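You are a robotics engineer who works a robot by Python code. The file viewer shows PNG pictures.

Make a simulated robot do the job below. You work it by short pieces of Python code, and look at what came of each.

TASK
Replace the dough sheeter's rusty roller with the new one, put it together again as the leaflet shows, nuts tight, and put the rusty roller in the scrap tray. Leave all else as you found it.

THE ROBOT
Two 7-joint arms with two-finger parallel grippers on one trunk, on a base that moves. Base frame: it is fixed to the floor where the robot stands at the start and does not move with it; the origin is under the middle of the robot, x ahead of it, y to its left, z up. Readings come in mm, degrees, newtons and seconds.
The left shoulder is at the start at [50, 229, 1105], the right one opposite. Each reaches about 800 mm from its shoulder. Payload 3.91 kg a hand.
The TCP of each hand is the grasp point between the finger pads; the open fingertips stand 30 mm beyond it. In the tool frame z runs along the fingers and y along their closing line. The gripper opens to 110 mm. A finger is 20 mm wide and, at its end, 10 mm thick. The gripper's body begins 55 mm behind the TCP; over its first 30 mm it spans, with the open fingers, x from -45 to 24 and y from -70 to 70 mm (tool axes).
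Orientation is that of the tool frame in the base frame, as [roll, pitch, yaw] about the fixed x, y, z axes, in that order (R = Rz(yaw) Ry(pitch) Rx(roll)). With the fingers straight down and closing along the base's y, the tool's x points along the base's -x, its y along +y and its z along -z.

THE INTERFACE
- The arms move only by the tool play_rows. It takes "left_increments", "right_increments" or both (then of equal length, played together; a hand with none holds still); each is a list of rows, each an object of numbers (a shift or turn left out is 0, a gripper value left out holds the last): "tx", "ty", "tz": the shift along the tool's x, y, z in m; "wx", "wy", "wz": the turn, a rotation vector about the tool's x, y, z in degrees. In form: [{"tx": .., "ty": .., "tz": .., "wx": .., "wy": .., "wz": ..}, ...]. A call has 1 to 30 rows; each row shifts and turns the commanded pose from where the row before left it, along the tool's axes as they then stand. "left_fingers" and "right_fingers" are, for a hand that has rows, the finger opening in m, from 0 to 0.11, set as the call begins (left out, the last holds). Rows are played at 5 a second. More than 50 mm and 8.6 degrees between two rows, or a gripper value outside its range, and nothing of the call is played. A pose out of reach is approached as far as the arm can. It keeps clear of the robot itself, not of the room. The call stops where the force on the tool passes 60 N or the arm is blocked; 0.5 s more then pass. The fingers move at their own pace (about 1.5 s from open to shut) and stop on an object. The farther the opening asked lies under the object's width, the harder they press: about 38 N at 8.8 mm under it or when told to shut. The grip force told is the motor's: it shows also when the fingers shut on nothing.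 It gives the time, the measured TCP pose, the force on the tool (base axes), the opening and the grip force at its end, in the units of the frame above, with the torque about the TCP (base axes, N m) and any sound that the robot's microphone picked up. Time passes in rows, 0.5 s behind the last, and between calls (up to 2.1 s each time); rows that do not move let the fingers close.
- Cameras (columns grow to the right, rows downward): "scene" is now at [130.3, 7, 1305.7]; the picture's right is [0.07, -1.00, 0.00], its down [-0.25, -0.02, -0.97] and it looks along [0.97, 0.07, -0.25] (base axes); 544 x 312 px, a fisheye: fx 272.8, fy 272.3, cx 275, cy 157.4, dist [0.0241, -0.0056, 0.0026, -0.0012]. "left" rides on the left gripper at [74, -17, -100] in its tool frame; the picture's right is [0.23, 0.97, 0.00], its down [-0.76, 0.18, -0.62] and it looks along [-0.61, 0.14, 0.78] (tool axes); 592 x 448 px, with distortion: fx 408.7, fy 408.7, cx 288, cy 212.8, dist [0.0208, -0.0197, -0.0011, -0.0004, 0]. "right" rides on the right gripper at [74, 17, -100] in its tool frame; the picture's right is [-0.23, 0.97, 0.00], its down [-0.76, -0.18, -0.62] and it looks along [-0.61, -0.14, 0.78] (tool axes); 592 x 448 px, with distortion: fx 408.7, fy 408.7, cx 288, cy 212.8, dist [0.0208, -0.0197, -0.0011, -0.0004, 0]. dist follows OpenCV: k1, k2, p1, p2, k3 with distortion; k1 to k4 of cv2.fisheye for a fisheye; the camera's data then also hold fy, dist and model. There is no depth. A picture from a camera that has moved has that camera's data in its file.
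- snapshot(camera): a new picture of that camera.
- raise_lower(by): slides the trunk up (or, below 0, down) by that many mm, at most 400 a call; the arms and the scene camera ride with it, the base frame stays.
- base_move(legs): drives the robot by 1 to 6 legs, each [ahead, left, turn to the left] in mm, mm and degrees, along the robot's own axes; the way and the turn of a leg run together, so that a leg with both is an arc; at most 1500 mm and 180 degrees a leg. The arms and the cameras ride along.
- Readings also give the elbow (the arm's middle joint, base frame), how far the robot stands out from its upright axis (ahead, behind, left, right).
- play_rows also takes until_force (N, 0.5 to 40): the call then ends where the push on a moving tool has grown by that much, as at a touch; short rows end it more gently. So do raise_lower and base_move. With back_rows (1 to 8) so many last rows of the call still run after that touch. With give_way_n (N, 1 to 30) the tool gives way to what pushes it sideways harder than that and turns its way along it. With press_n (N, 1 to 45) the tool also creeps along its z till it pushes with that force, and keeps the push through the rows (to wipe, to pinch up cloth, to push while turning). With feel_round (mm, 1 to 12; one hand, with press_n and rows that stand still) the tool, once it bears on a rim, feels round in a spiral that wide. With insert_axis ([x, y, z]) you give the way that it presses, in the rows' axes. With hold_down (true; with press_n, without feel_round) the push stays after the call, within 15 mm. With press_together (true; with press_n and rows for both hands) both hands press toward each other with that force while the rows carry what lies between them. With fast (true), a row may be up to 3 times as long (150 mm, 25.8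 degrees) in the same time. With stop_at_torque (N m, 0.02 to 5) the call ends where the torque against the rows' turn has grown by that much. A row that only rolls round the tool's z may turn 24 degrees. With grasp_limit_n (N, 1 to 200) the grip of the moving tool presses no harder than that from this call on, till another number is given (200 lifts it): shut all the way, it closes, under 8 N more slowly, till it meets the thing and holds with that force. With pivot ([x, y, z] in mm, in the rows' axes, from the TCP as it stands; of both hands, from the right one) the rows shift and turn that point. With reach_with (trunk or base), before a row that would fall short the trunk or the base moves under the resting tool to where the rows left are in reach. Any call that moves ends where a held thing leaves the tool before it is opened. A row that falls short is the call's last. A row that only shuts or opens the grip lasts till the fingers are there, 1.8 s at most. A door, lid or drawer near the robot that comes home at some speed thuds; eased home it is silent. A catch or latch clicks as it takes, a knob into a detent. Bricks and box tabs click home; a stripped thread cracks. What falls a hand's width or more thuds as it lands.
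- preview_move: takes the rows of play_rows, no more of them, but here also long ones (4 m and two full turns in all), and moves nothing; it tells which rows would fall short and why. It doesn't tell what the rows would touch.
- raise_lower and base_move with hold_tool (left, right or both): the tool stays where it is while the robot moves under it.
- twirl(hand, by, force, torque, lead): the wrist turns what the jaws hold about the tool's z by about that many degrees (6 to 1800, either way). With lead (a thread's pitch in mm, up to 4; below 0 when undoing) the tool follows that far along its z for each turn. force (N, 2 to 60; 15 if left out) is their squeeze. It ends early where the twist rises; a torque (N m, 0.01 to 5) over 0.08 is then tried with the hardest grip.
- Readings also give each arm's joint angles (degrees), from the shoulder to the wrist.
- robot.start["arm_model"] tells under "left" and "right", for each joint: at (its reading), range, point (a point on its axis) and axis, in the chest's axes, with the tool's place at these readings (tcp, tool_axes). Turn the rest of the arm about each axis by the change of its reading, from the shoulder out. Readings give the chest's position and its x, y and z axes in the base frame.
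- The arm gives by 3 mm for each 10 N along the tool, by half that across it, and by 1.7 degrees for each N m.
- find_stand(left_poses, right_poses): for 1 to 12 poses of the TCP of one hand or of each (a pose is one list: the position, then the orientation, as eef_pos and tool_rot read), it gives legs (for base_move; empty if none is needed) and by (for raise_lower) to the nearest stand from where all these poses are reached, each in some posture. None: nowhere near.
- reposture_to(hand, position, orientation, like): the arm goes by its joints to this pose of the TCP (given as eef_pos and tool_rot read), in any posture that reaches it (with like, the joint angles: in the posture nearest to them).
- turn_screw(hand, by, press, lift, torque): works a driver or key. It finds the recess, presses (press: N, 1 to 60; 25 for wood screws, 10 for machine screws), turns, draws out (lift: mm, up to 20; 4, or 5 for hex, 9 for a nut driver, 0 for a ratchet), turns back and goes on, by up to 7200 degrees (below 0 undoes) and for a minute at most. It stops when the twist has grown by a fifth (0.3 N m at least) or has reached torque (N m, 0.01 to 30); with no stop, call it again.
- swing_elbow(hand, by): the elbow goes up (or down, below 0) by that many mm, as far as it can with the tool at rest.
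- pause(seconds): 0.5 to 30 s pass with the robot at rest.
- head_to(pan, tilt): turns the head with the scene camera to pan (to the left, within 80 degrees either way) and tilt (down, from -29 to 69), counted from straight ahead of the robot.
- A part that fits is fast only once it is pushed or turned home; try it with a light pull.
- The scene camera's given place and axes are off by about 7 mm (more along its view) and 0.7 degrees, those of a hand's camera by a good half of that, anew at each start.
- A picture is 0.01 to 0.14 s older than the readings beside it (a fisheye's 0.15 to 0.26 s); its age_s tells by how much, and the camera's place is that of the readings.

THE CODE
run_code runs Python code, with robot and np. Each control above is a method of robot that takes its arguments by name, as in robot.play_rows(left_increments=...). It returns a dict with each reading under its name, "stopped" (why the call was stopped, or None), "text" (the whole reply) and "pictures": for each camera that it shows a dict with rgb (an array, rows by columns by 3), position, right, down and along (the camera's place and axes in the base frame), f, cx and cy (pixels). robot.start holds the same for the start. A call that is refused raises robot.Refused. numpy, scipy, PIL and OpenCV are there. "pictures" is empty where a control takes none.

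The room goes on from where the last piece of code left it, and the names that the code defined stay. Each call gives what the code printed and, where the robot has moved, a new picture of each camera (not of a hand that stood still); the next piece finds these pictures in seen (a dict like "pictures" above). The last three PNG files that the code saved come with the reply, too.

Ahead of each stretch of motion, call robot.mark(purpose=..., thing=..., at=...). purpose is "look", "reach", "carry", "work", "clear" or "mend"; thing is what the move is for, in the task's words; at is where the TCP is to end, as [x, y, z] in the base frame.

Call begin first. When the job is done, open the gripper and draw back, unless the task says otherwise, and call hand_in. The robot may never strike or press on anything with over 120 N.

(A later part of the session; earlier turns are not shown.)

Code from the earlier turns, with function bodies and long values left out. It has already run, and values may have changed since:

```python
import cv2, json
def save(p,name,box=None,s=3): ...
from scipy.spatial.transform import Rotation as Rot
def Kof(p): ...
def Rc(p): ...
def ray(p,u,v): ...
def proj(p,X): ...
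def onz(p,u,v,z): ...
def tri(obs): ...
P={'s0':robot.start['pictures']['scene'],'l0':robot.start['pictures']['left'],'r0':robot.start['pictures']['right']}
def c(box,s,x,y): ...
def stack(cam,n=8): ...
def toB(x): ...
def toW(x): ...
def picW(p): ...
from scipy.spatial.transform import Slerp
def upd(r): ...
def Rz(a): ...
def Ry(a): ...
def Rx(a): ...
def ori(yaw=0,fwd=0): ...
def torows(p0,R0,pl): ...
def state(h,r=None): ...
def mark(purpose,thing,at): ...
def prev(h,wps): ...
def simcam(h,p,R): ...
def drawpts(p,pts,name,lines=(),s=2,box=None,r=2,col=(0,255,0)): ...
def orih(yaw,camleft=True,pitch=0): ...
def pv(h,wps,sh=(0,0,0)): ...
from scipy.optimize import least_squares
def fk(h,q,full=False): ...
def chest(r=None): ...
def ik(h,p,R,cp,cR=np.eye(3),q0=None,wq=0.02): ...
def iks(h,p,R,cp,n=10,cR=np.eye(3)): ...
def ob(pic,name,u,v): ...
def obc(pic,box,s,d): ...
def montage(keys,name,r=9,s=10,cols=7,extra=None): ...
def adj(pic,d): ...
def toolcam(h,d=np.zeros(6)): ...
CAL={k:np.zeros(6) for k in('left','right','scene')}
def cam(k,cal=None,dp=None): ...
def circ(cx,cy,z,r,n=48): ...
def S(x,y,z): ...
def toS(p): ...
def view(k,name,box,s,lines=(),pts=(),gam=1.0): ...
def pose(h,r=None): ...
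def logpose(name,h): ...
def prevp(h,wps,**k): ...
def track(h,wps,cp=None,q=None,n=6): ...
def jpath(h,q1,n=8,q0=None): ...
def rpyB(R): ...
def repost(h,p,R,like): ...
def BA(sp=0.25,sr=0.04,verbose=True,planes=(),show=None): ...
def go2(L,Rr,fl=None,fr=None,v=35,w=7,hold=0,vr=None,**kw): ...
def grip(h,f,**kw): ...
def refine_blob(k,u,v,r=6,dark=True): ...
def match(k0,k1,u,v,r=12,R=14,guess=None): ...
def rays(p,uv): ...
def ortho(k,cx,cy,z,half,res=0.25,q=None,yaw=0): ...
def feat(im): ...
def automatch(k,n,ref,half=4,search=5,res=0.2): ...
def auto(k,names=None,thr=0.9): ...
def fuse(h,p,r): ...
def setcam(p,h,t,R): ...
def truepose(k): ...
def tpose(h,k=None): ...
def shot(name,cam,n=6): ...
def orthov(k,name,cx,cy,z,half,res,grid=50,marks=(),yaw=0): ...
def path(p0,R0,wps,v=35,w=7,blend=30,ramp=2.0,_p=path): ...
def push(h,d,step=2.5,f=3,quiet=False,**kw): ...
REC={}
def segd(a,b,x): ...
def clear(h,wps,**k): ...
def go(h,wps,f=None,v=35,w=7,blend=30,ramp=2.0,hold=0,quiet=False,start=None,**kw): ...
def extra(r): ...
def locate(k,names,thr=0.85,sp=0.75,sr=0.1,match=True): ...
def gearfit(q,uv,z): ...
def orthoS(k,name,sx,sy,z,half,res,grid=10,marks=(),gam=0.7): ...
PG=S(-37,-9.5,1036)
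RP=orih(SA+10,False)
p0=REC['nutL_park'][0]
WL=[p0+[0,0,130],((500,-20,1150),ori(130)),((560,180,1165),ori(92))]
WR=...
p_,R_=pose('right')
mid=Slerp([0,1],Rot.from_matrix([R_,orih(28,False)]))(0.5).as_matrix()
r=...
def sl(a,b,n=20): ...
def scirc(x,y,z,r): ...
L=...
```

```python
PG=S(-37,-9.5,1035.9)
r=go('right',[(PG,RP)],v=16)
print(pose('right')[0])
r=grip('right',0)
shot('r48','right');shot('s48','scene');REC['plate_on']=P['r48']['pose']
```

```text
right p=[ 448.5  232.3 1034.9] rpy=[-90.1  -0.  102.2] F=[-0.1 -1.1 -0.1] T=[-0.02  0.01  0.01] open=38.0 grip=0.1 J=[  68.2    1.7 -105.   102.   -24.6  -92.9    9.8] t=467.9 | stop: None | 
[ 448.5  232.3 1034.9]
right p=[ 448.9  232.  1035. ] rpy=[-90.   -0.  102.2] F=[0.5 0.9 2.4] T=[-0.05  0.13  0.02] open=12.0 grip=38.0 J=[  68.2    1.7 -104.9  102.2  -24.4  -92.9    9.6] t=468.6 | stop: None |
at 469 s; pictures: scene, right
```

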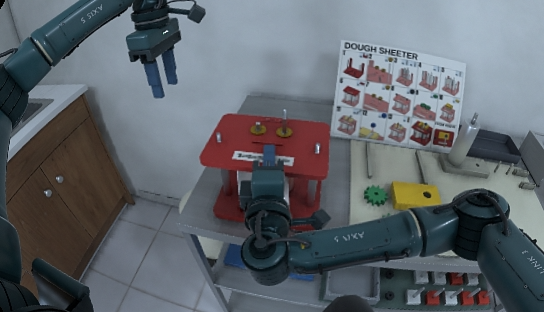

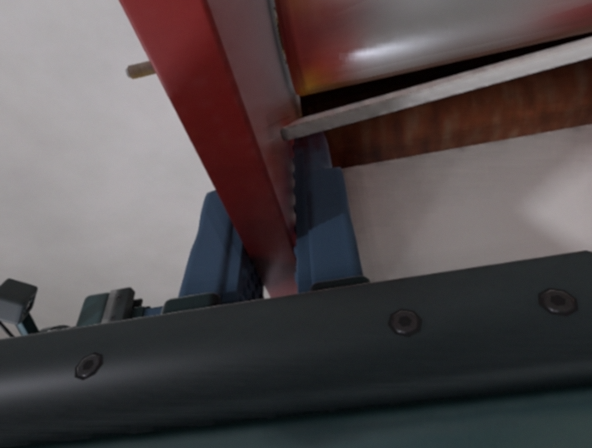

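```python
mark('carry','top plate',PG+[0,0,85])
r=push('right',[0,0,8],step=1.6,f=28)
shot('r49','right')
```

```text
right p=[ 450.1  231.6 1038.6] rpy=[-88.8   0.  102.2] F=[ -1.2  -0.6 -11.9] T=[-0.17  0.68  0.05] open=12.0 grip=38.0 J=[  68.5    2.  -104.   103.1  -22.9  -92.9    8.6] t=470.0 | stop: None |
at 470 s; pictures: scene
```

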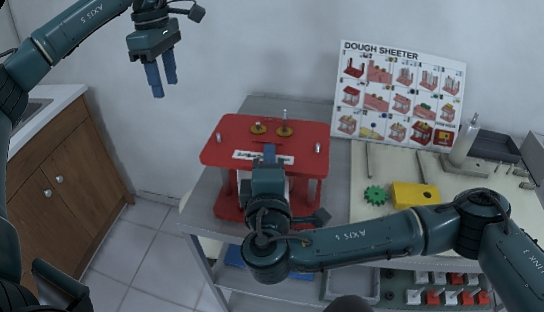

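```python
a=P['r48']['rgb'][0:310,100:420];b=P['r49']['rgb'][0:310,100:420]
im=np.hstack([a,b]);im=(255*(im/255)**0.6).astype(np.uint8);save(im,'a.png',None,2.3)
def edge_profile(k,rows,x0,x1):
    out=[]
    for v in rows:
        pr=P[k]['rgb'][v-1:v+2,x0:x1].astype(float).mean(0);g=np.abs(np.diff(pr,axis=0)).sum(1);i=np.argmax(g);w=g[max(i-2,0):i+3];out.append(x0+max(i-2,0)+0.5+(w*np.arange(len(w))).sum()/w.sum())
    return np.array(out)
for k in('r48','r49'): print([round(float(edge_profile(k,[v],int(120+v*0.5)-12,int(120+v*0.5)+12)[0]),2) for v in(10,40,100,140,180)])
print(robot.pause(seconds=0.6)['right_mean force'])
```

```text
[123.56, 138.86, 169.86, 190.33, 210.71]
[123.69, 139.33, 170.15, 190.45, 211.11]
[-1.08, -0.35, -12.33]
at 471 s; pictures: scene, a.png
```

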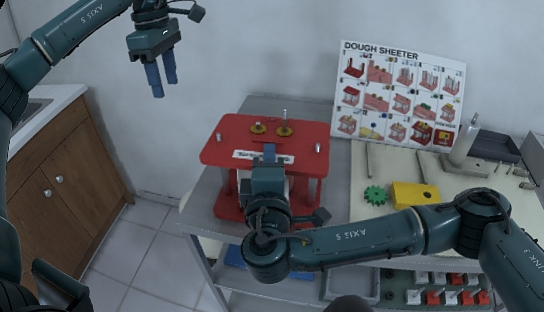

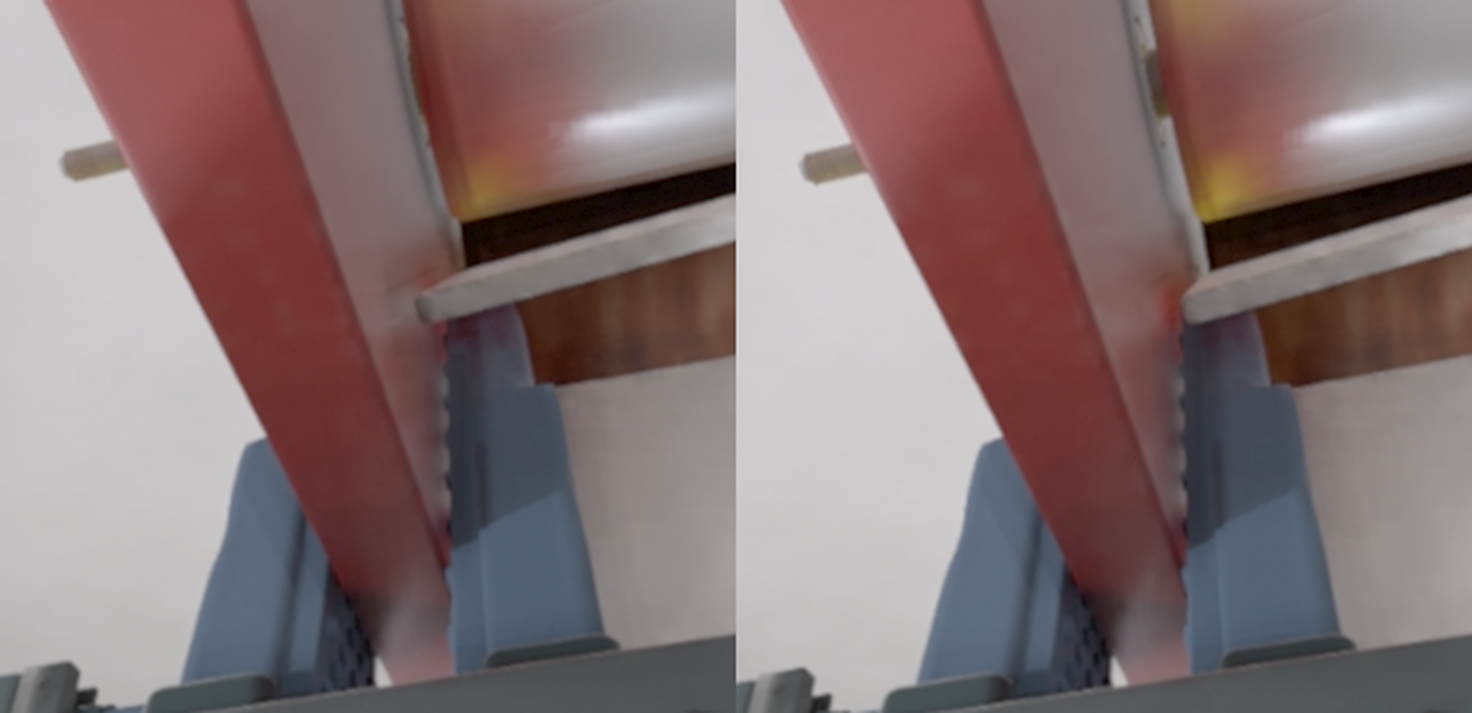

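```python
pon=np.array([448.7,232.15,1035.])
r=go('right',[(pon+[0,0,12],RP)],v=3,ramp=1,until_force=10)
if not r['stopped']:
    r=push('right',[0,0,24],step=3,f=9)
    shot('r50','right')
```

```text
right p=[ 448.1  231.1 1048.6] rpy=[-91.   -0.2 102.1] F=[ -0.2  -0.4 -11.5] T=[-0.14  0.62  0.  ] open=12.0 grip=38.1 J=[  69.     2.  -104.   103.7  -24.6  -93.7    8.5] t=472.6 | stop: None | 
right p=[ 448.2  231.5 1072.6] rpy=[-91.1  -0.1 102.2] F=[ -0.5   1.3 -12.6] T=[-0.19  0.69 -0.03] open=12.0 grip=37.8 J=[  70.7    2.3 -101.4  106.   -22.7  -94.4    5.8] t=474.5 | stop: None |
at 475 s; pictures: scene, right
```

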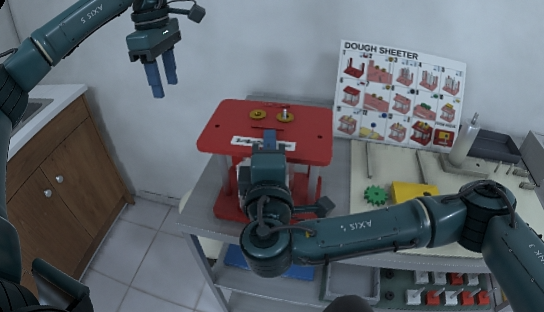

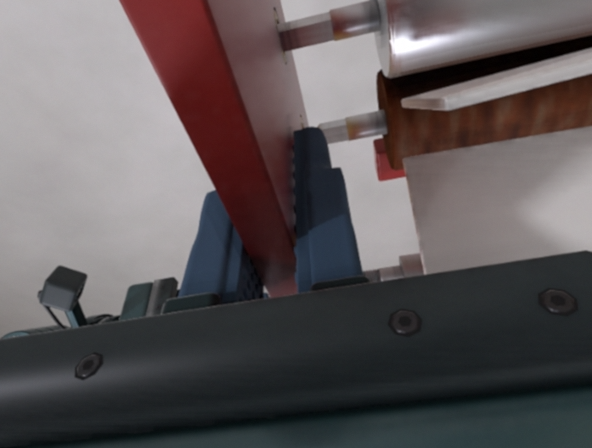

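```python
r=go('right',[(pon+[0,0,82],RP)],v=8,ramp=1,until_force=9)
shot('r51','right')
if not r['stopped']:
    PH=np.array([482,-160,1150.])
    mark('carry','top plate',PH)
    WR=[(np.array([462,100,1140.]),RP),(PH,RP)]
    if prevp('right',WR,v=25): r=go('right',WR,v=25,ramp=3)
    shot('s52','scene');view('s52','a.png',(190,90,350,240),7,gam=0.8)
```

```text
right p=[ 448.1  231.3 1117.1] rpy=[-90.    0.1 102.2] F=[ -0.3   0.4 -12.1] T=[-0.17  0.68  0.03] open=12.0 grip=37.6 J=[ 74.6   2.5 -96.3 109.6 -16.8 -95.6   1.2] t=476.9 | stop: None | 
18 every row is in reach
right p=[ 483.  -157.5 1150.7] rpy=[-89.8   0.  102.1] F=[ -0.1  -0.2 -12.1] T=[-0.16  0.68  0.  ] open=12.0 grip=37.6 J=[ 79.6  83.  -93.  132.4 -21.  -38.7  14.2] t=481.8 | stop: None |
at 482 s; pictures: scene, right, a.png
```

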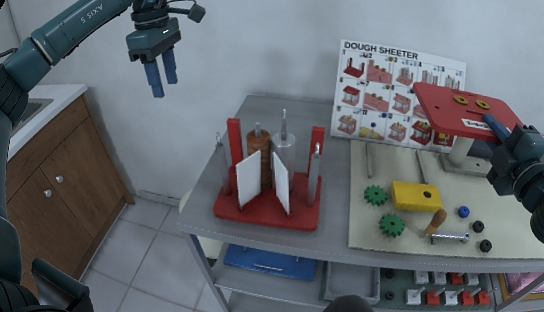

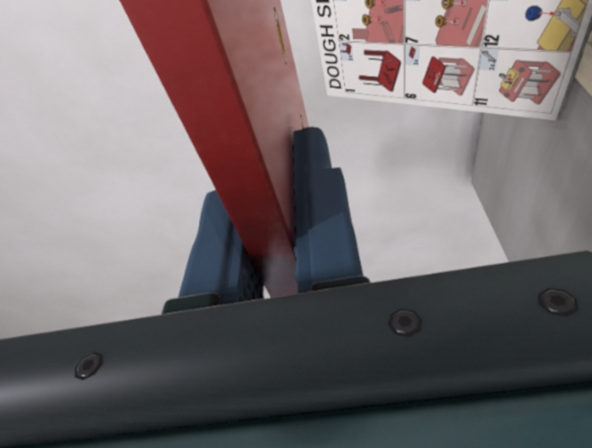

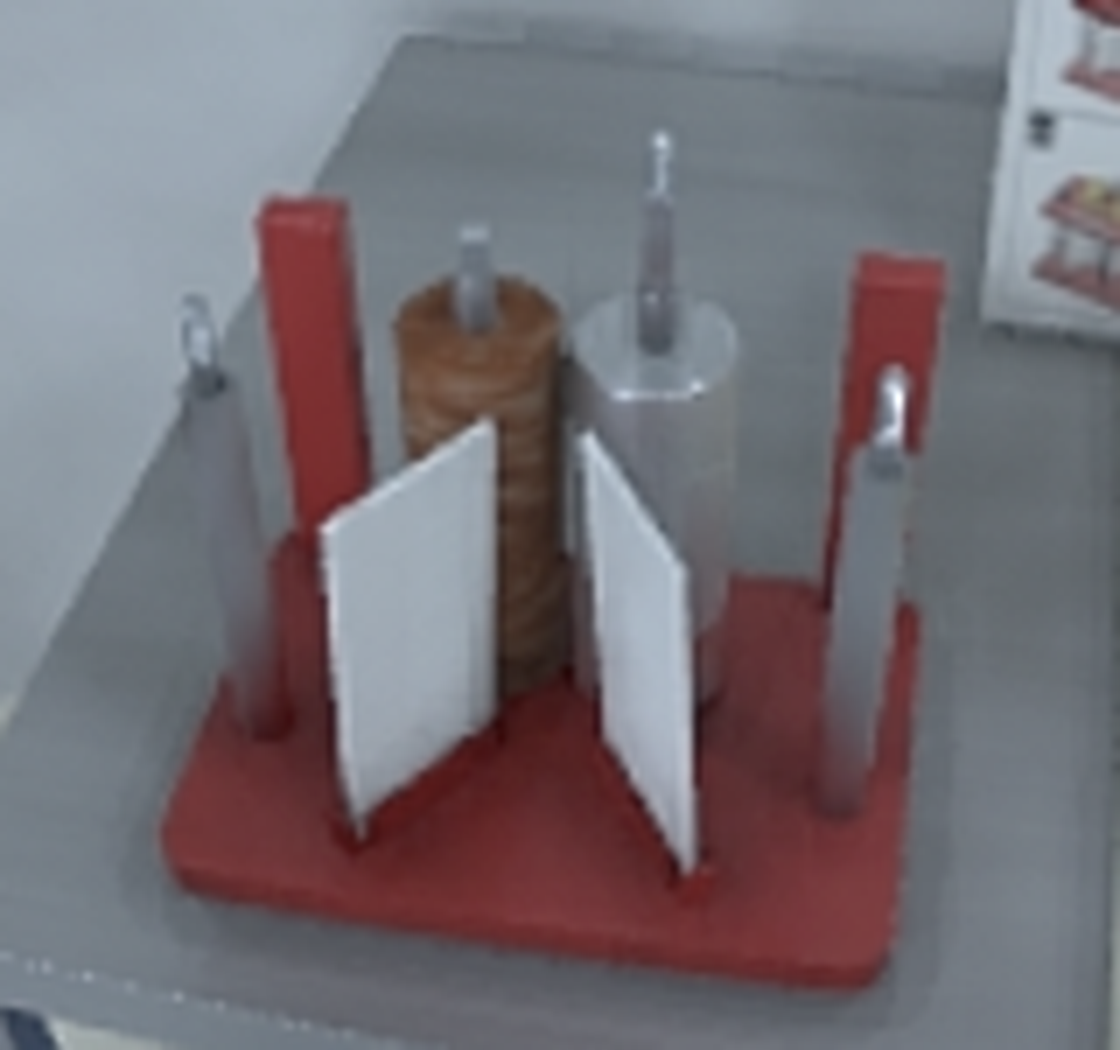

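```python
RL=np.array([528.6,273.8,1061.])
mark('reach','rusty roller',RL)
r=go('left',[((525,285,1160),ori(92)),RL+[0,0,50]],v=35,f=40)
shot('l53','left')
view('l53','a.png',(40,0,560,310),2.8,gam=0.7,lines=[scirc(44.6,26.7,1029,25),scirc(44.6,-26.7,1029,25),scirc(0,95,1060.3,3.2),scirc(44.6,26.7,1060,3)])
```

```text
left p=[ 527.6  274.1 1111.7] rpy=[ 0.1  0.  92.1] F=[ 0.2 -0.9  0.6] T=[-0.01  0.03 -0.02] open=39.6 grip=0.0 J=[ 97.9  29.2 -85.9  77.3 -85.   99.2 -38.7] t=484.5 | stop: None |
at 485 s; pictures: scene, left, a.png
```

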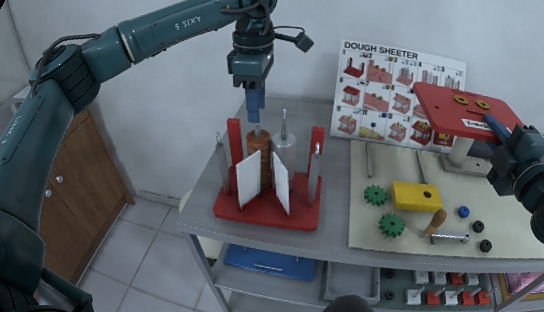

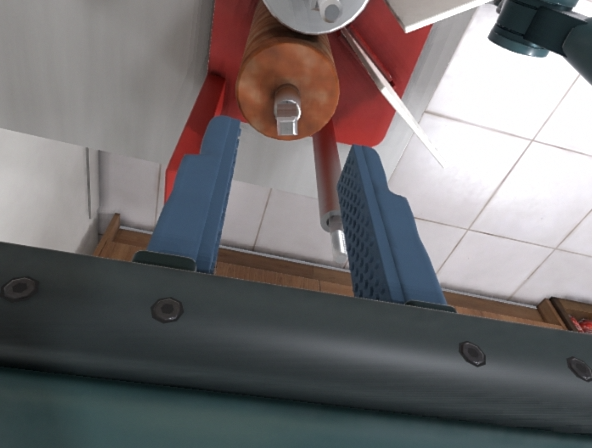

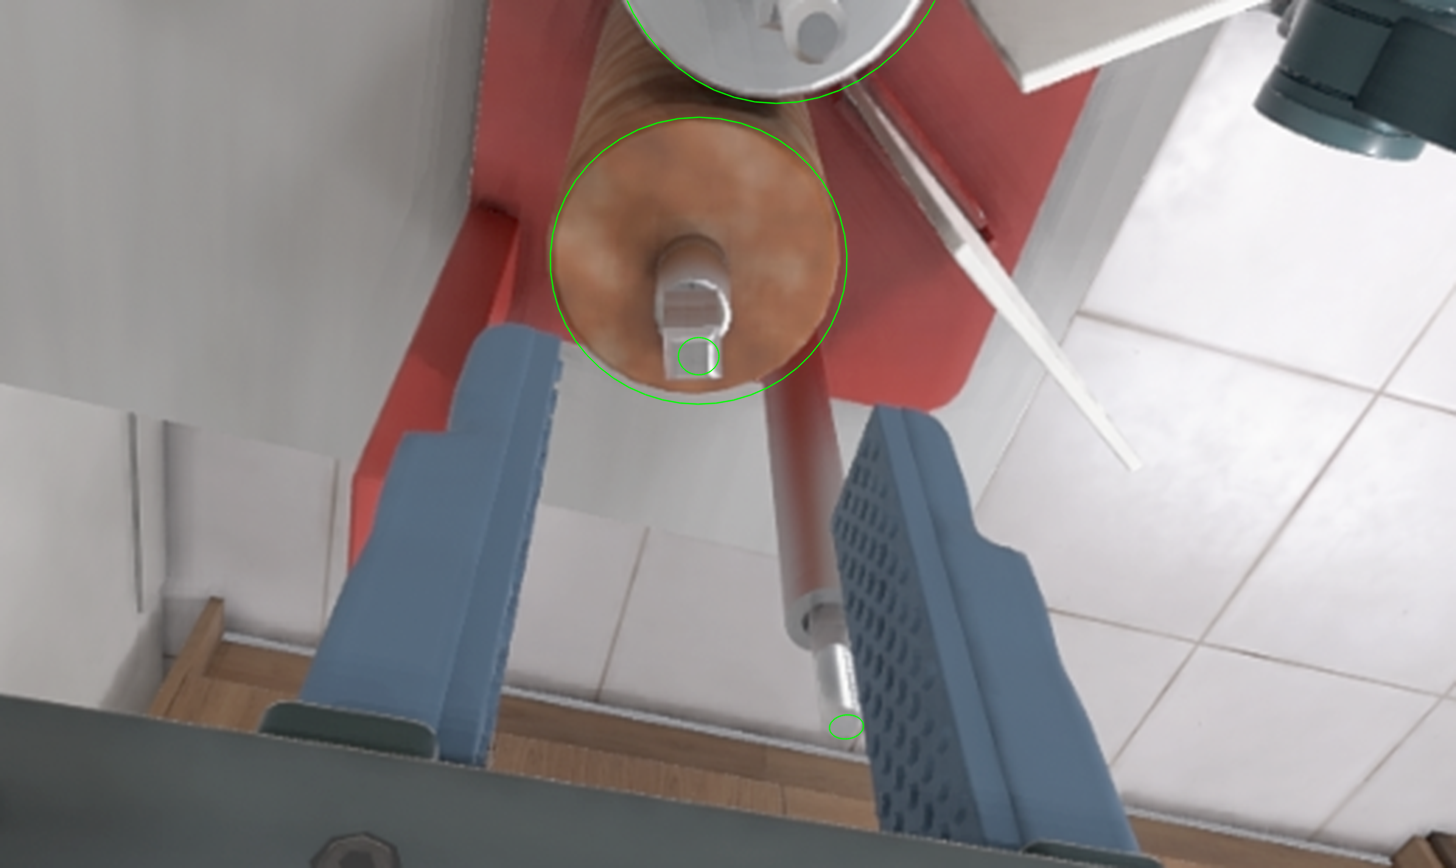

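```python
p_,R_=P['l53']['pose']
r=go('left',[(RL+[0.3,0,0],ori(92))],v=16,f=32,start=(p_+[-0.5,0,0],R_))
r=grip('left',0)
shot('l54','left');REC['roller_on']=P['l54']['pose']
mark('carry','rusty roller',RL+[0,0,170])
r=push('left',[0,0,30],step=3,f=22)
```

```text
left p=[ 529.4  273.6 1061.4] rpy=[ 0.2 -0.  92.1] F=[-0.2  0.2 -0.5] T=[ 0.01  0.   -0.02] open=31.5 grip=0.1 J=[ 94.3  29.6 -89.4  78.4 -86.9  93.5 -38.6] t=486.0 | stop: None | 
left p=[ 529.3  273.3 1060.7] rpy=[ 0.2 -0.  92.1] F=[-0.6  0.6  0.5] T=[-0.03 -0.01  0.  ] open=11.3 grip=38.3 J=[ 94.3  29.7 -89.4  78.5 -86.9  93.5 -38.6] t=486.8 | stop: None | 
left p=[ 529.3  274.4 1091.1] rpy=[ 0.3 -0.1 92.1] F=[ 0.9  0.3 -9.1] T=[-0.02  0.01  0.01] open=11.3 grip=38.0 J=[ 96.9  29.3 -88.   77.5 -85.2  96.6 -38.9] t=489.2 | stop: None |
at 489 s; pictures: scene, left
```

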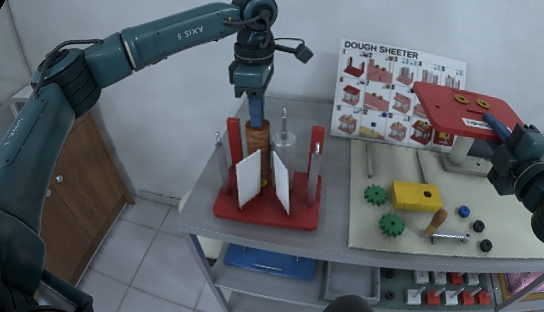

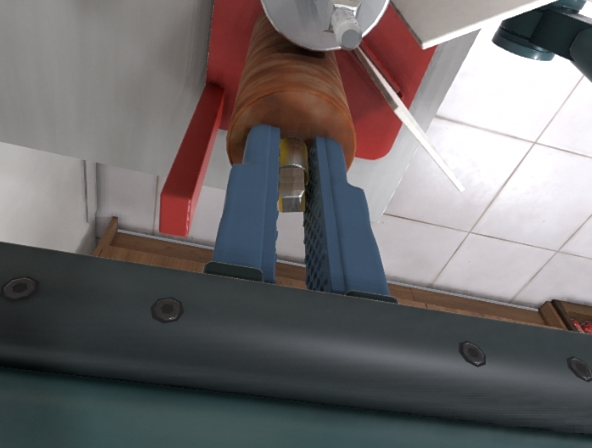

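```python
shot('l55','left');shot('s55','scene');view('s55','a.png',(225,110,305,215),10,gam=0.7)
for z in(1260,1275,1290): pv('left',[((533,277,z),ori(92))])
print(onz(cam('r3'),*c((60,0),3,450,794),886))
for z in(1230,1290): print(ik('left',(533,277,z),ori(92),chest()[0]))
```

```text
left [[533, 277, 1260]] -> every row is in reach
left [[533, 277, 1275]] -> every row is in reach
left [[533, 277, 1290]] -> every row is in reach
[ 722.1 -359.4  886. ]
(array([117.8,  22.8, -99.4,  63.1, -67.8, 103. , -47.3]), np.float64(0.015930006403833973), array([ 300.7,  452.6, 1345.3]), array([ 533.,  277., 1420.]))
(array([ 126.5,   16.6, -108.7,   51.6,  -58.1,  106.2,  -54.3]), np.float64(0.03615190216209165), array([ 286.4,  421.3, 1386.2]), array([ 533. ,  277.1, 1480. ]))
at 489 s; pictures: scene, a.png
```

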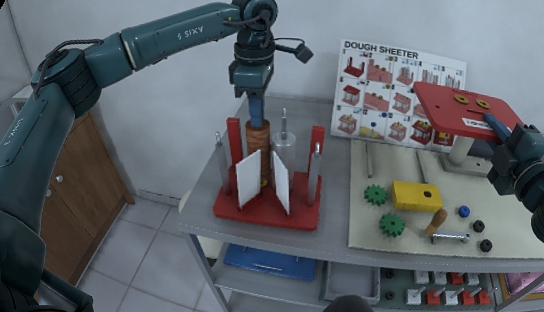

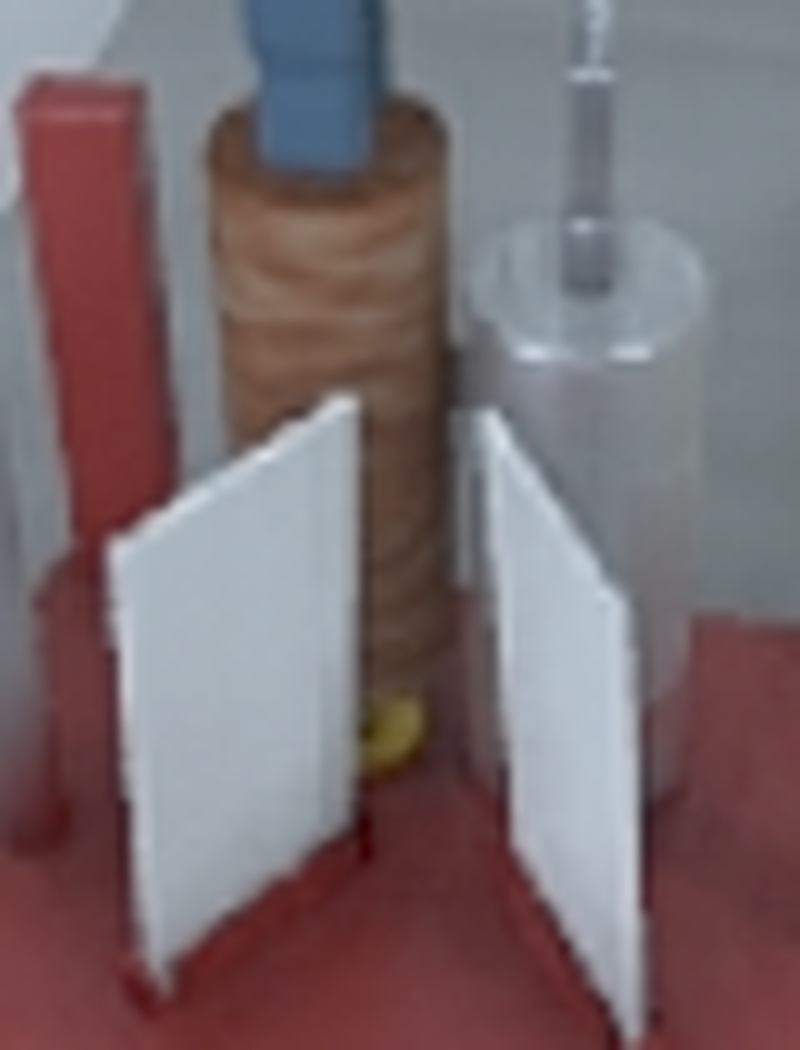

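```python
r=go('left',[np.array([532,277,1130.]),(np.array([533,277,1302.]),ori(92))],v=30)
shot('l56','left');shot('s56','scene')
if not r['stopped']:
    mark('carry','rusty roller',(722,-360,1060))
    r=upd(robot.base_move(legs=[[122,-652,0]]));print(r['stopped'],chest()[0],r['robot x, y, heading'])
    print(state('left'));print(state('right'))
    shot('l57','left');shot('s57','scene')
    view('l57','a.png',(0,0,592,310),2.4,gam=0.8);view('l56','b.png',(0,0,592,310),2.4,gam=0.8)
```

```text
left p=[ 530.6  276.5 1301.2] rpy=[-0.4  0.  92. ] F=[-0.1 -0.5 -7.7] T=[-0.   -0.01  0.03] open=11.3 grip=38.5 J=[ 124.5   17.3 -101.2   51.3  -63.8  109.6  -52.3] t=492.2 | stop: None | 
stopped in leg 1: the robot was blocked (the scanner: something stands in the base's way); the commanded pose is now the measured one [  95.6 -466.5 1212.9] [662.7, -856.9, 27.3]
left p=[ 639.8 -317.1 1302.3] rpy=[-0.4  0.1 91.7] F=[-0.8 -0.  -8. ] T=[ 0.02  0.04 -0.02] open=11.3 grip=38.2 J=[ 124.5   17.2 -101.2   51.   -63.8  109.7  -52.4] t=501.8
right p=[ 589.7 -751.4 1146.8] rpy=[-89.8  -0.  101.6] F=[  0.3   0.2 -11.9] T=[-0.17  0.68 -0.03] open=12.0 grip=38.0 J=[ 79.   82.9 -93.2 132.3 -22.1 -39.   14.9] t=501.8
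at 502 s; pictures: scene, right, left, a.png, b.png
```

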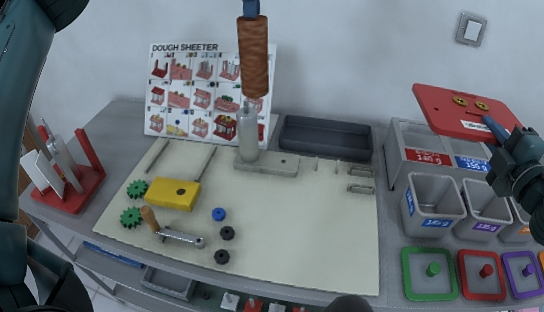

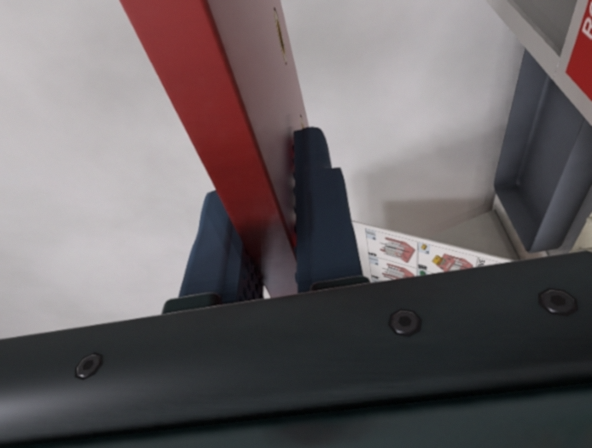

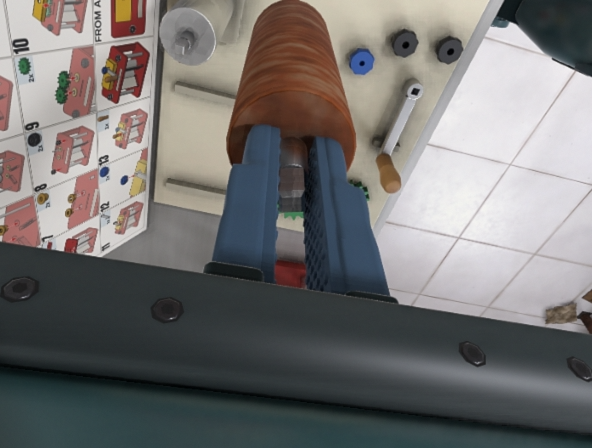

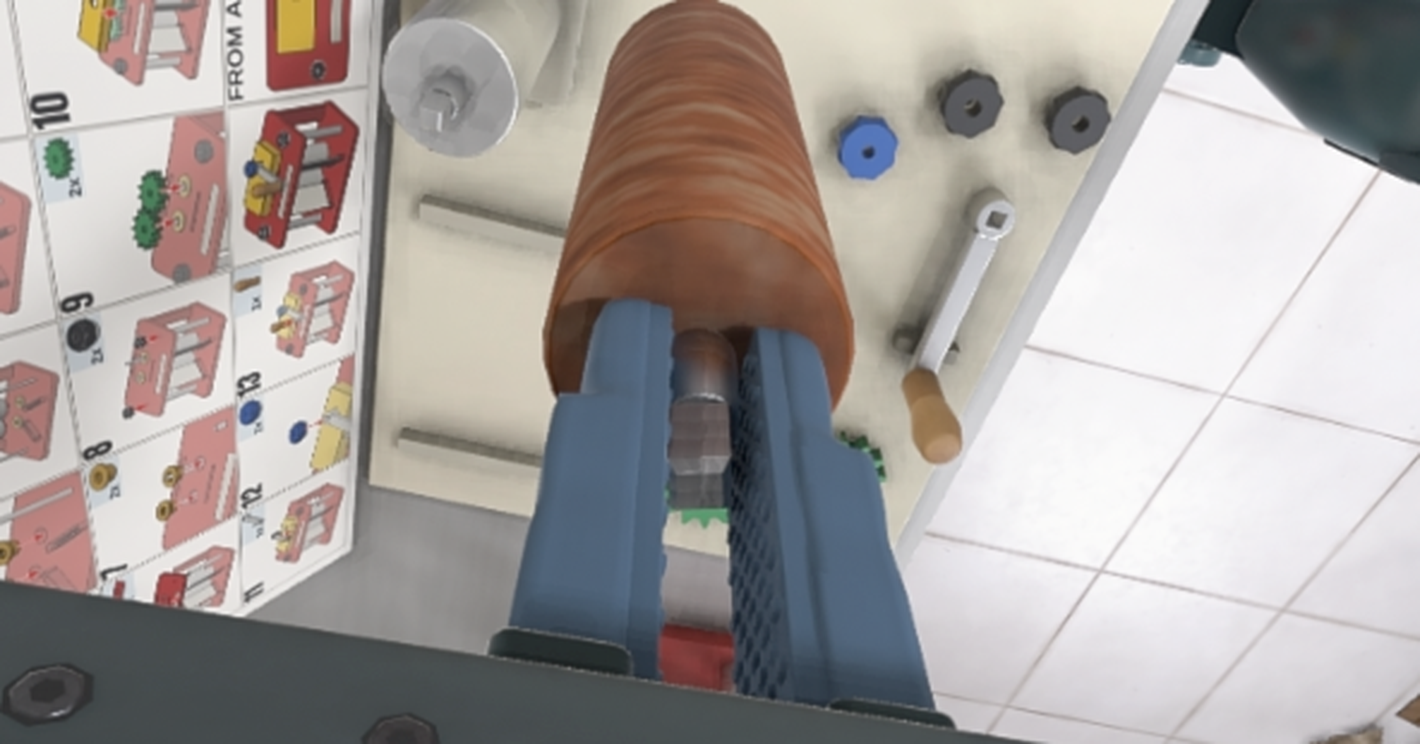

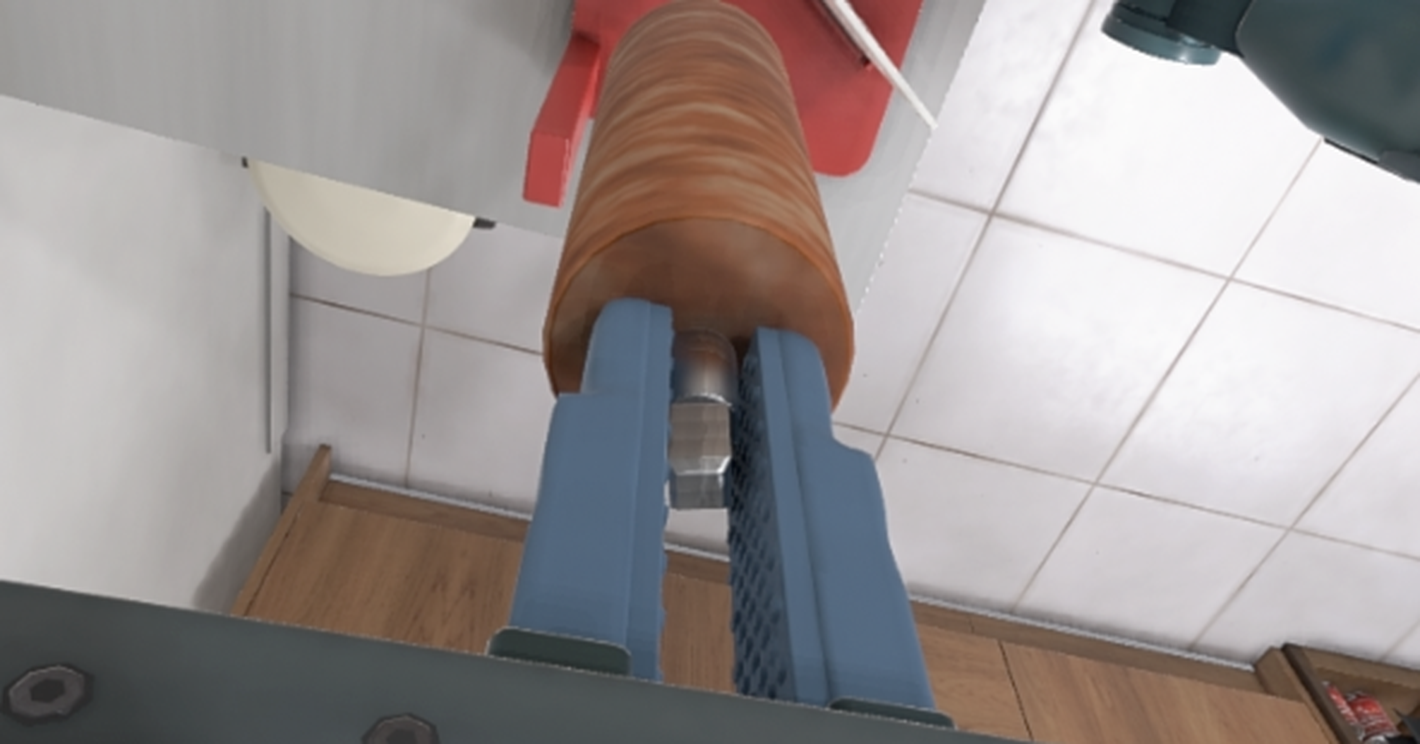

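```python
for q in[((722,-360,1100),ori(92)),((722,-360,1058),ori(92)),((722,-272,1095),ori(92))]: print(ik('left',q[0],q[1],*chest()))
WL=[((655,-370,1230),ori(92)),((672,-385,1115),ori(92))]
if prevp('left',WL,v=30):
    r=go('left',WL,v=30,ramp=3);shot('l58','left');shot('s58','scene')
    view('l58','a.png',(60,0,400,200),4,gam=0.8,lines=[circ(722,-360,886,6),circ(722,-272,1026,24)])
```

```text
(array([ 103. ,    6.3, -106.7,   37. ,  -70.2,   91.3,  -58.2]), np.float64(0.00810886828488589), array([ 452.5, -227.3, 1276.5]), array([ 722., -360., 1290.]))
(array([  99.5,    7.5, -107.6,   39.8,  -71.4,   86.9,  -56.8]), np.float64(0.0055854896836745474), array([ 455.6, -220.9, 1257.8]), array([ 722., -360., 1248.]))
(array([ 103.8,   18.6, -107.6,   45. ,  -71.6,   90.1,  -62.8]), np.float64(0.003267825792269338), array([ 442.5, -161.4, 1278.2]), array([ 722., -272., 1285.]))
9 every row is in reach
left p=[ 670.4 -386.5 1114.3] rpy=[ 0.1  0.2 91.7] F=[-0.3  0.1 -8. ] T=[-0.04  0.01  0.01] open=11.3 grip=37.9 J=[ 107.    13.3 -104.3   59.1  -70.5   89.9  -43.8] t=504.2 | stop: None | stops so far: 1
at 504 s; pictures: scene, left, a.png
```

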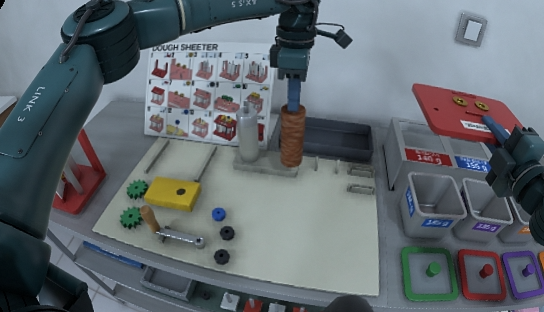

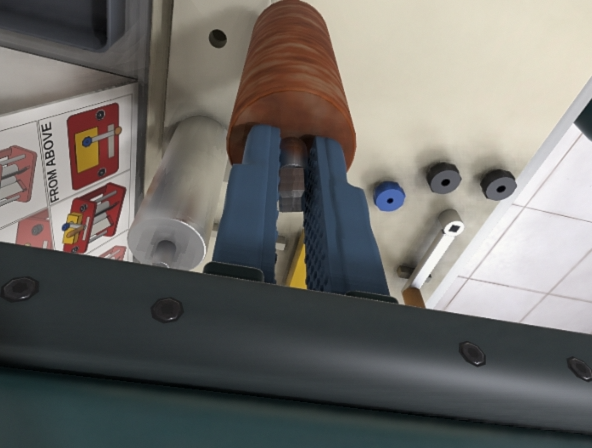

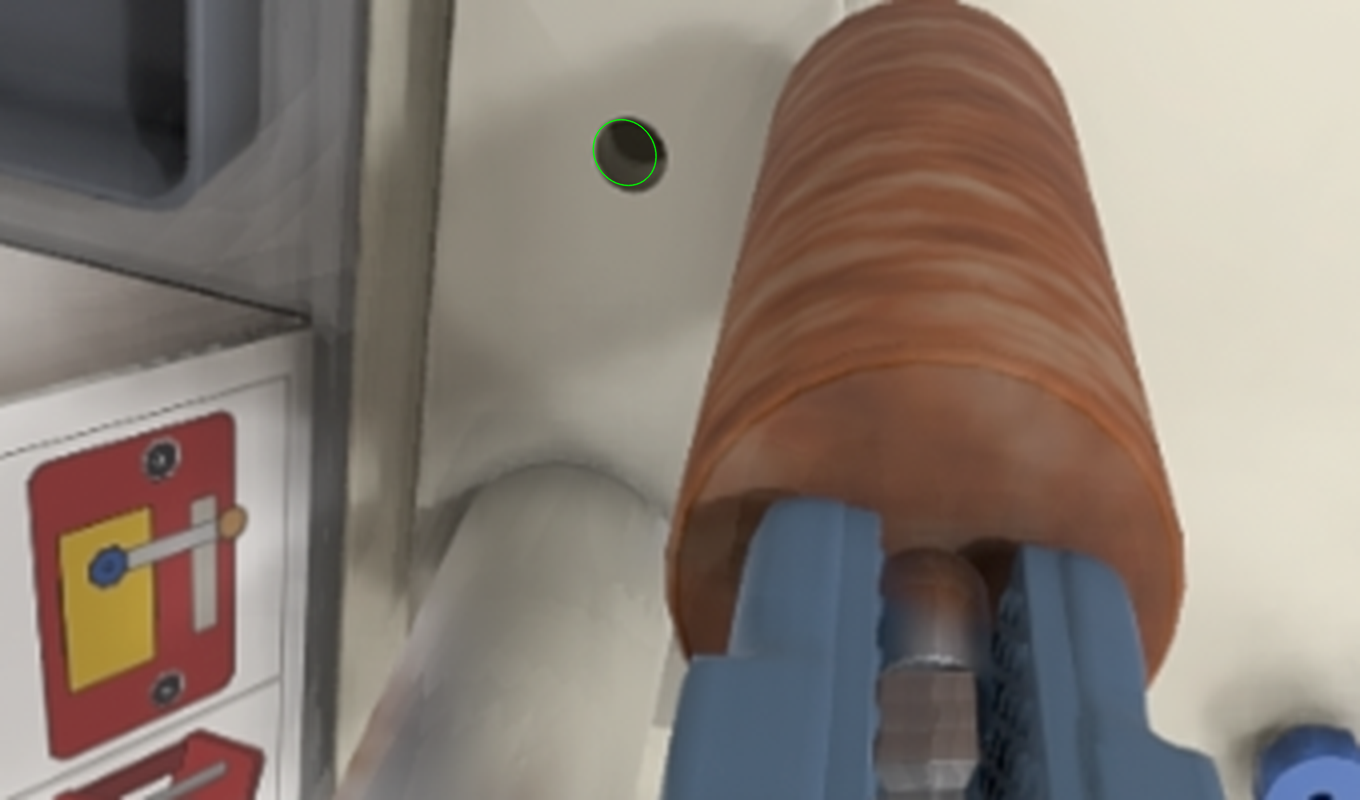

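```python
H2=tri([(cam('l58'),*c((60,0),4,630.5,154)),(cam('r3'),*c((60,0),3,450,794))]);print('hole',H2)
def subedge(k,a,b,n=60):
    t=np.linspace(0,1,n)[:,None];uv=(np.array(a)*(1-t)+np.array(b)*t).astype(np.float32)
    pr=cv2.remap(P[k]['rgb'].astype(np.float32),uv[None,:,0],uv[None,:,1],cv2.INTER_CUBIC)[0]
    g=np.abs(np.diff(pr,axis=0)).sum(1);i=np.argmax(g);lo,hi=max(i-6,0),min(i+7,len(g));w=g[lo:hi]**2;j=(w*np.arange(lo,hi)).sum()/w.sum()+0.5
    return np.array(a)+(np.array(b)-np.array(a))*j/(n-1)
def fitroller(k,x0=(0,0,0,0,24.2,33),show='a.png',rows=(35,50,65,80,95,110),L=140):
    tc=toolcam('left',CAL['left']);tc['rgb']=P[k]['rgb']
    def model(x):
        a=np.array([x[0],x[1],x[5]]);d=np.array([x[2]/170,x[3]/170,1]);d/=np.linalg.norm(d);return a,d
    def ring(x,s,n=180):
        a,d=model(x);e1=np.cross([0,1,0],d);e1/=np.linalg.norm(e1);e2=np.cross(d,e1);t=np.linspace(0,2*np.pi,n);return a+d*s+x[4]*(np.cos(t)[:,None]*e1+np.sin(t)[:,None]*e2)
    x=np.array(x0,float)
    for it in range(2):
        sil=[];allr=np.vstack([proj(tc,ring(x,s,90)) for s in np.linspace(0,L,60)])
        for v in rows:
            m=allr[abs(allr[:,1]-v)<1]
            for u in(m[:,0].min(),m[:,0].max()): sil.append(subedge(k,(u-4,v),(u+4,v)))
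        top=[];U=proj(tc,ring(x,0,37));cn=proj(tc,model(x)[0])[0]
        for i in(0,1,2,3,4,5,6,7,8,28,29,30,31,32,33,34,35):
            nrm=(U[i]-cn)/np.linalg.norm(U[i]-cn);top.append(subedge(k,U[i]-4*nrm,U[i]+4*nrm))
        def f(x):
            a,d=model(x);res=[]
            for r_ in rays(tc,sil):
                n=np.cross(r_,d);n/=np.linalg.norm(n);res.append(abs((a-tc['position'])@n)-x[4])
            for r_ in rays(tc,top):
                X=tc['position']+r_*((a-tc['position'])@d)/(r_@d);res.append(np.linalg.norm(X-a)-x[4])
            return np.r_[np.array(res)/0.15,(x[4]-24.2)/0.3,(x[5]-x0[5])/0.5]
        s=least_squares(f,x,loss='soft_l1');x=s.x
    sd=np.sqrt(np.diag(np.linalg.inv(s.jac.T@s.jac)));a,d=model(x)
    with np.printoptions(precision=2): print(k,'fit',x,'sd',sd,'rms',np.sqrt((s.fun**2).mean())*0.15,'tip',a+d*152)
    if show: drawpts(tc,[a],show,[ring(x,0),ring(x,L)],5,(200,0,380,230))
    return a,d
aR,dR=fitroller('l58');fitroller('l54',show=None)
view('l57','b.png',(150,0,230,80),12,gam=0.9)
view('l58','c.png',(115,200,225,280),10,gam=0.9)
```

```text
hole (array([ 721.2, -359.6,  886.3]), [0.6688643144265038, 0.6688643144263804])
l58 fit [-0.54  0.25  2.32 -1.05 24.62 32.75] sd [0.43 0.12 0.8  0.43 0.22 0.59] rms 0.45311910688131896 tip [  1.53  -0.69 184.73]
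l54 fit [-0.11  0.63  5.85 -2.12 24.29 32.8 ] sd [0.37 0.12 0.99 0.47 0.19 0.54] rms 0.6158770948180751 tip [  5.12  -1.27 184.7 ]
at 504 s; pictures: a.png, b.png, c.png
```

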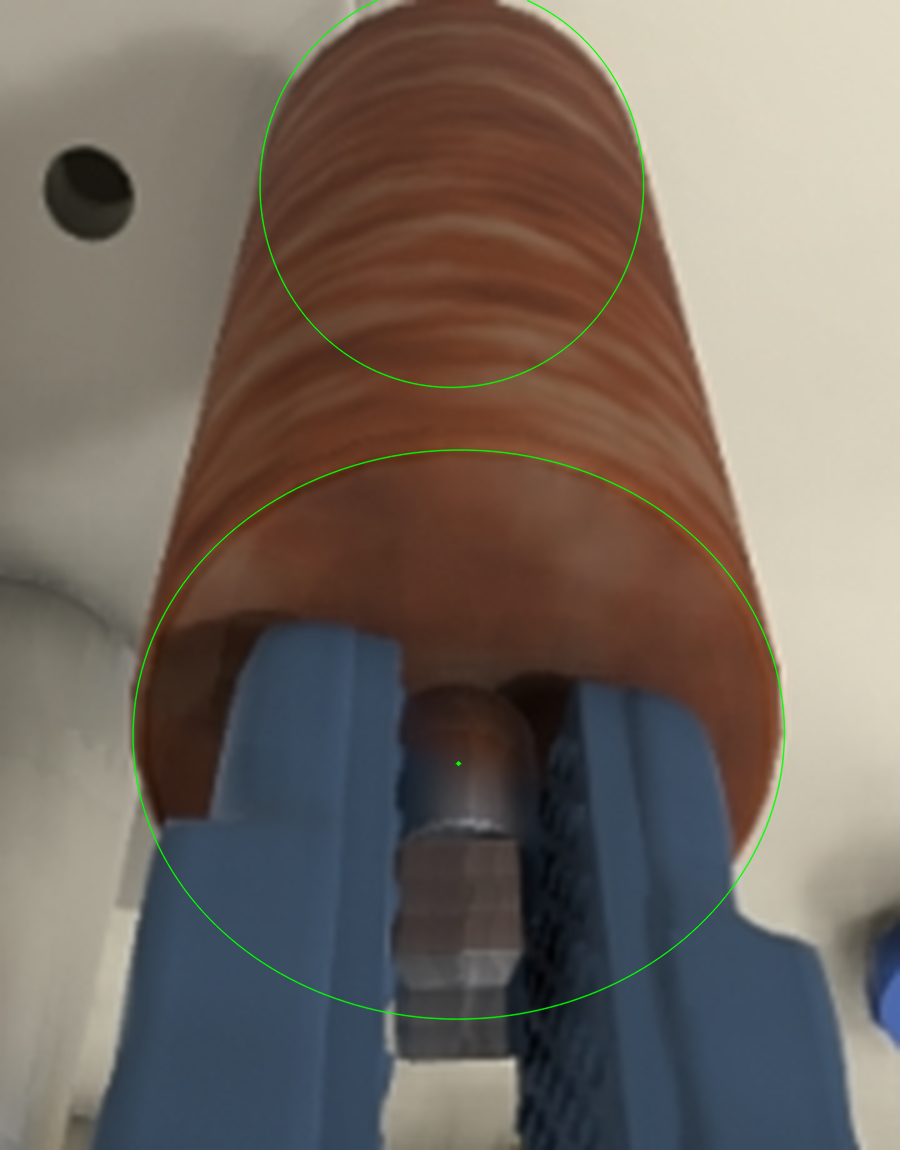

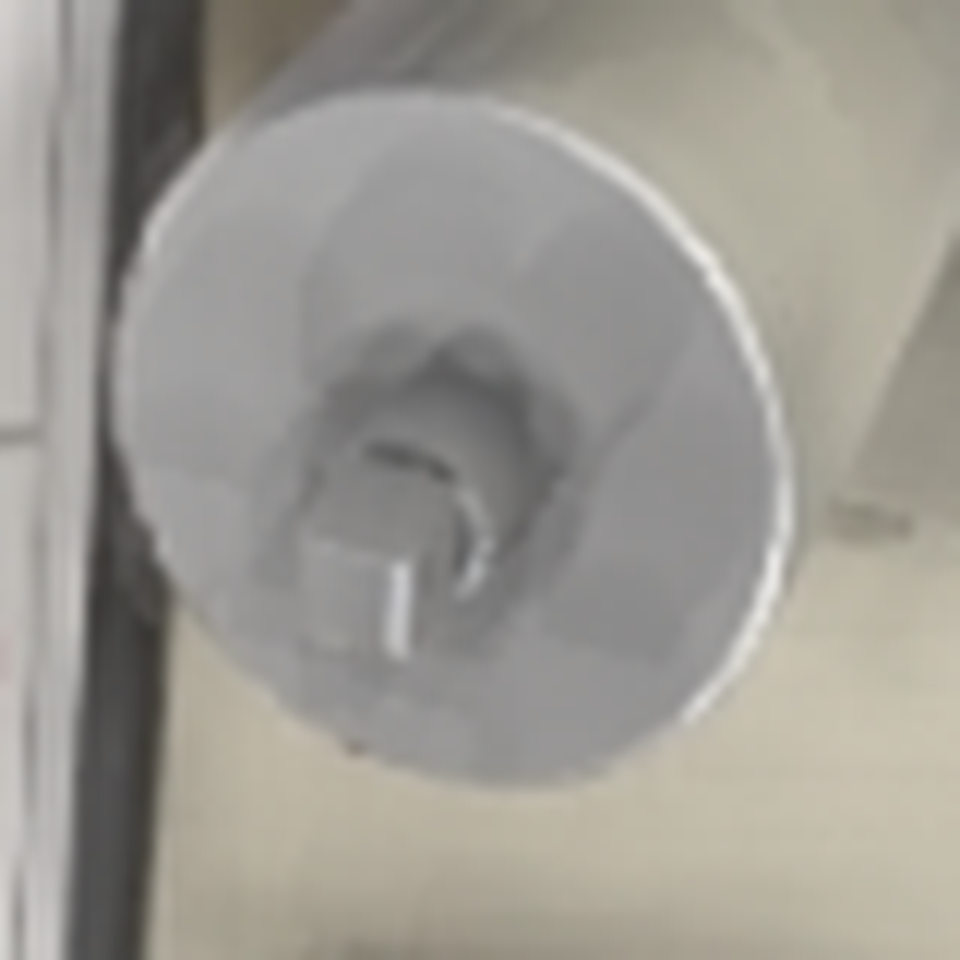

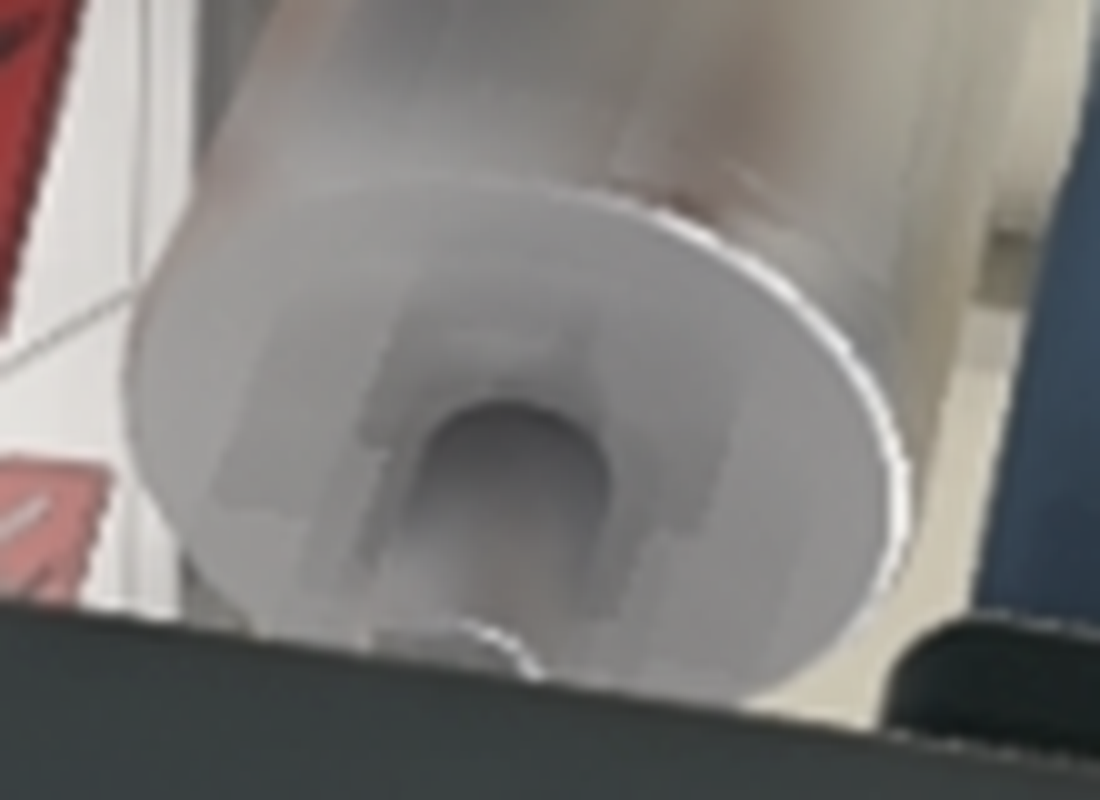

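```python
NRo=tri([(cam('l57'),*c((150,0),12,455,442)),(cam('l58'),*c((115,200),10,515,457))]);print('new roller top',NRo)
H=np.array([720.8,-359.7,1082.])
r=go('left',[((712,-365,1098),ori(92)),(H,ori(92))],v=16,start=P['l58']['pose'])
shot('l59','left');shot('s59','scene')
view('s59','a.png',(235,95,335,195),10,gam=0.8)
```

```text
new roller top (array([ 721.7, -270.3, 1026.7]), [0.7720484287689356, 0.772048428769041])
left p=[ 721.9 -357.7 1082.4] rpy=[-0.2  0.1 92.1] F=[-0.3  0.6 -7.9] T=[ 0.    0.   -0.02] open=11.3 grip=37.7 J=[ 101.1    7.8 -105.3   39.8  -72.6   89.5  -56.6] t=506.0 | stop: None | stops so far: 1
at 506 s; pictures: scene, left, a.png
```

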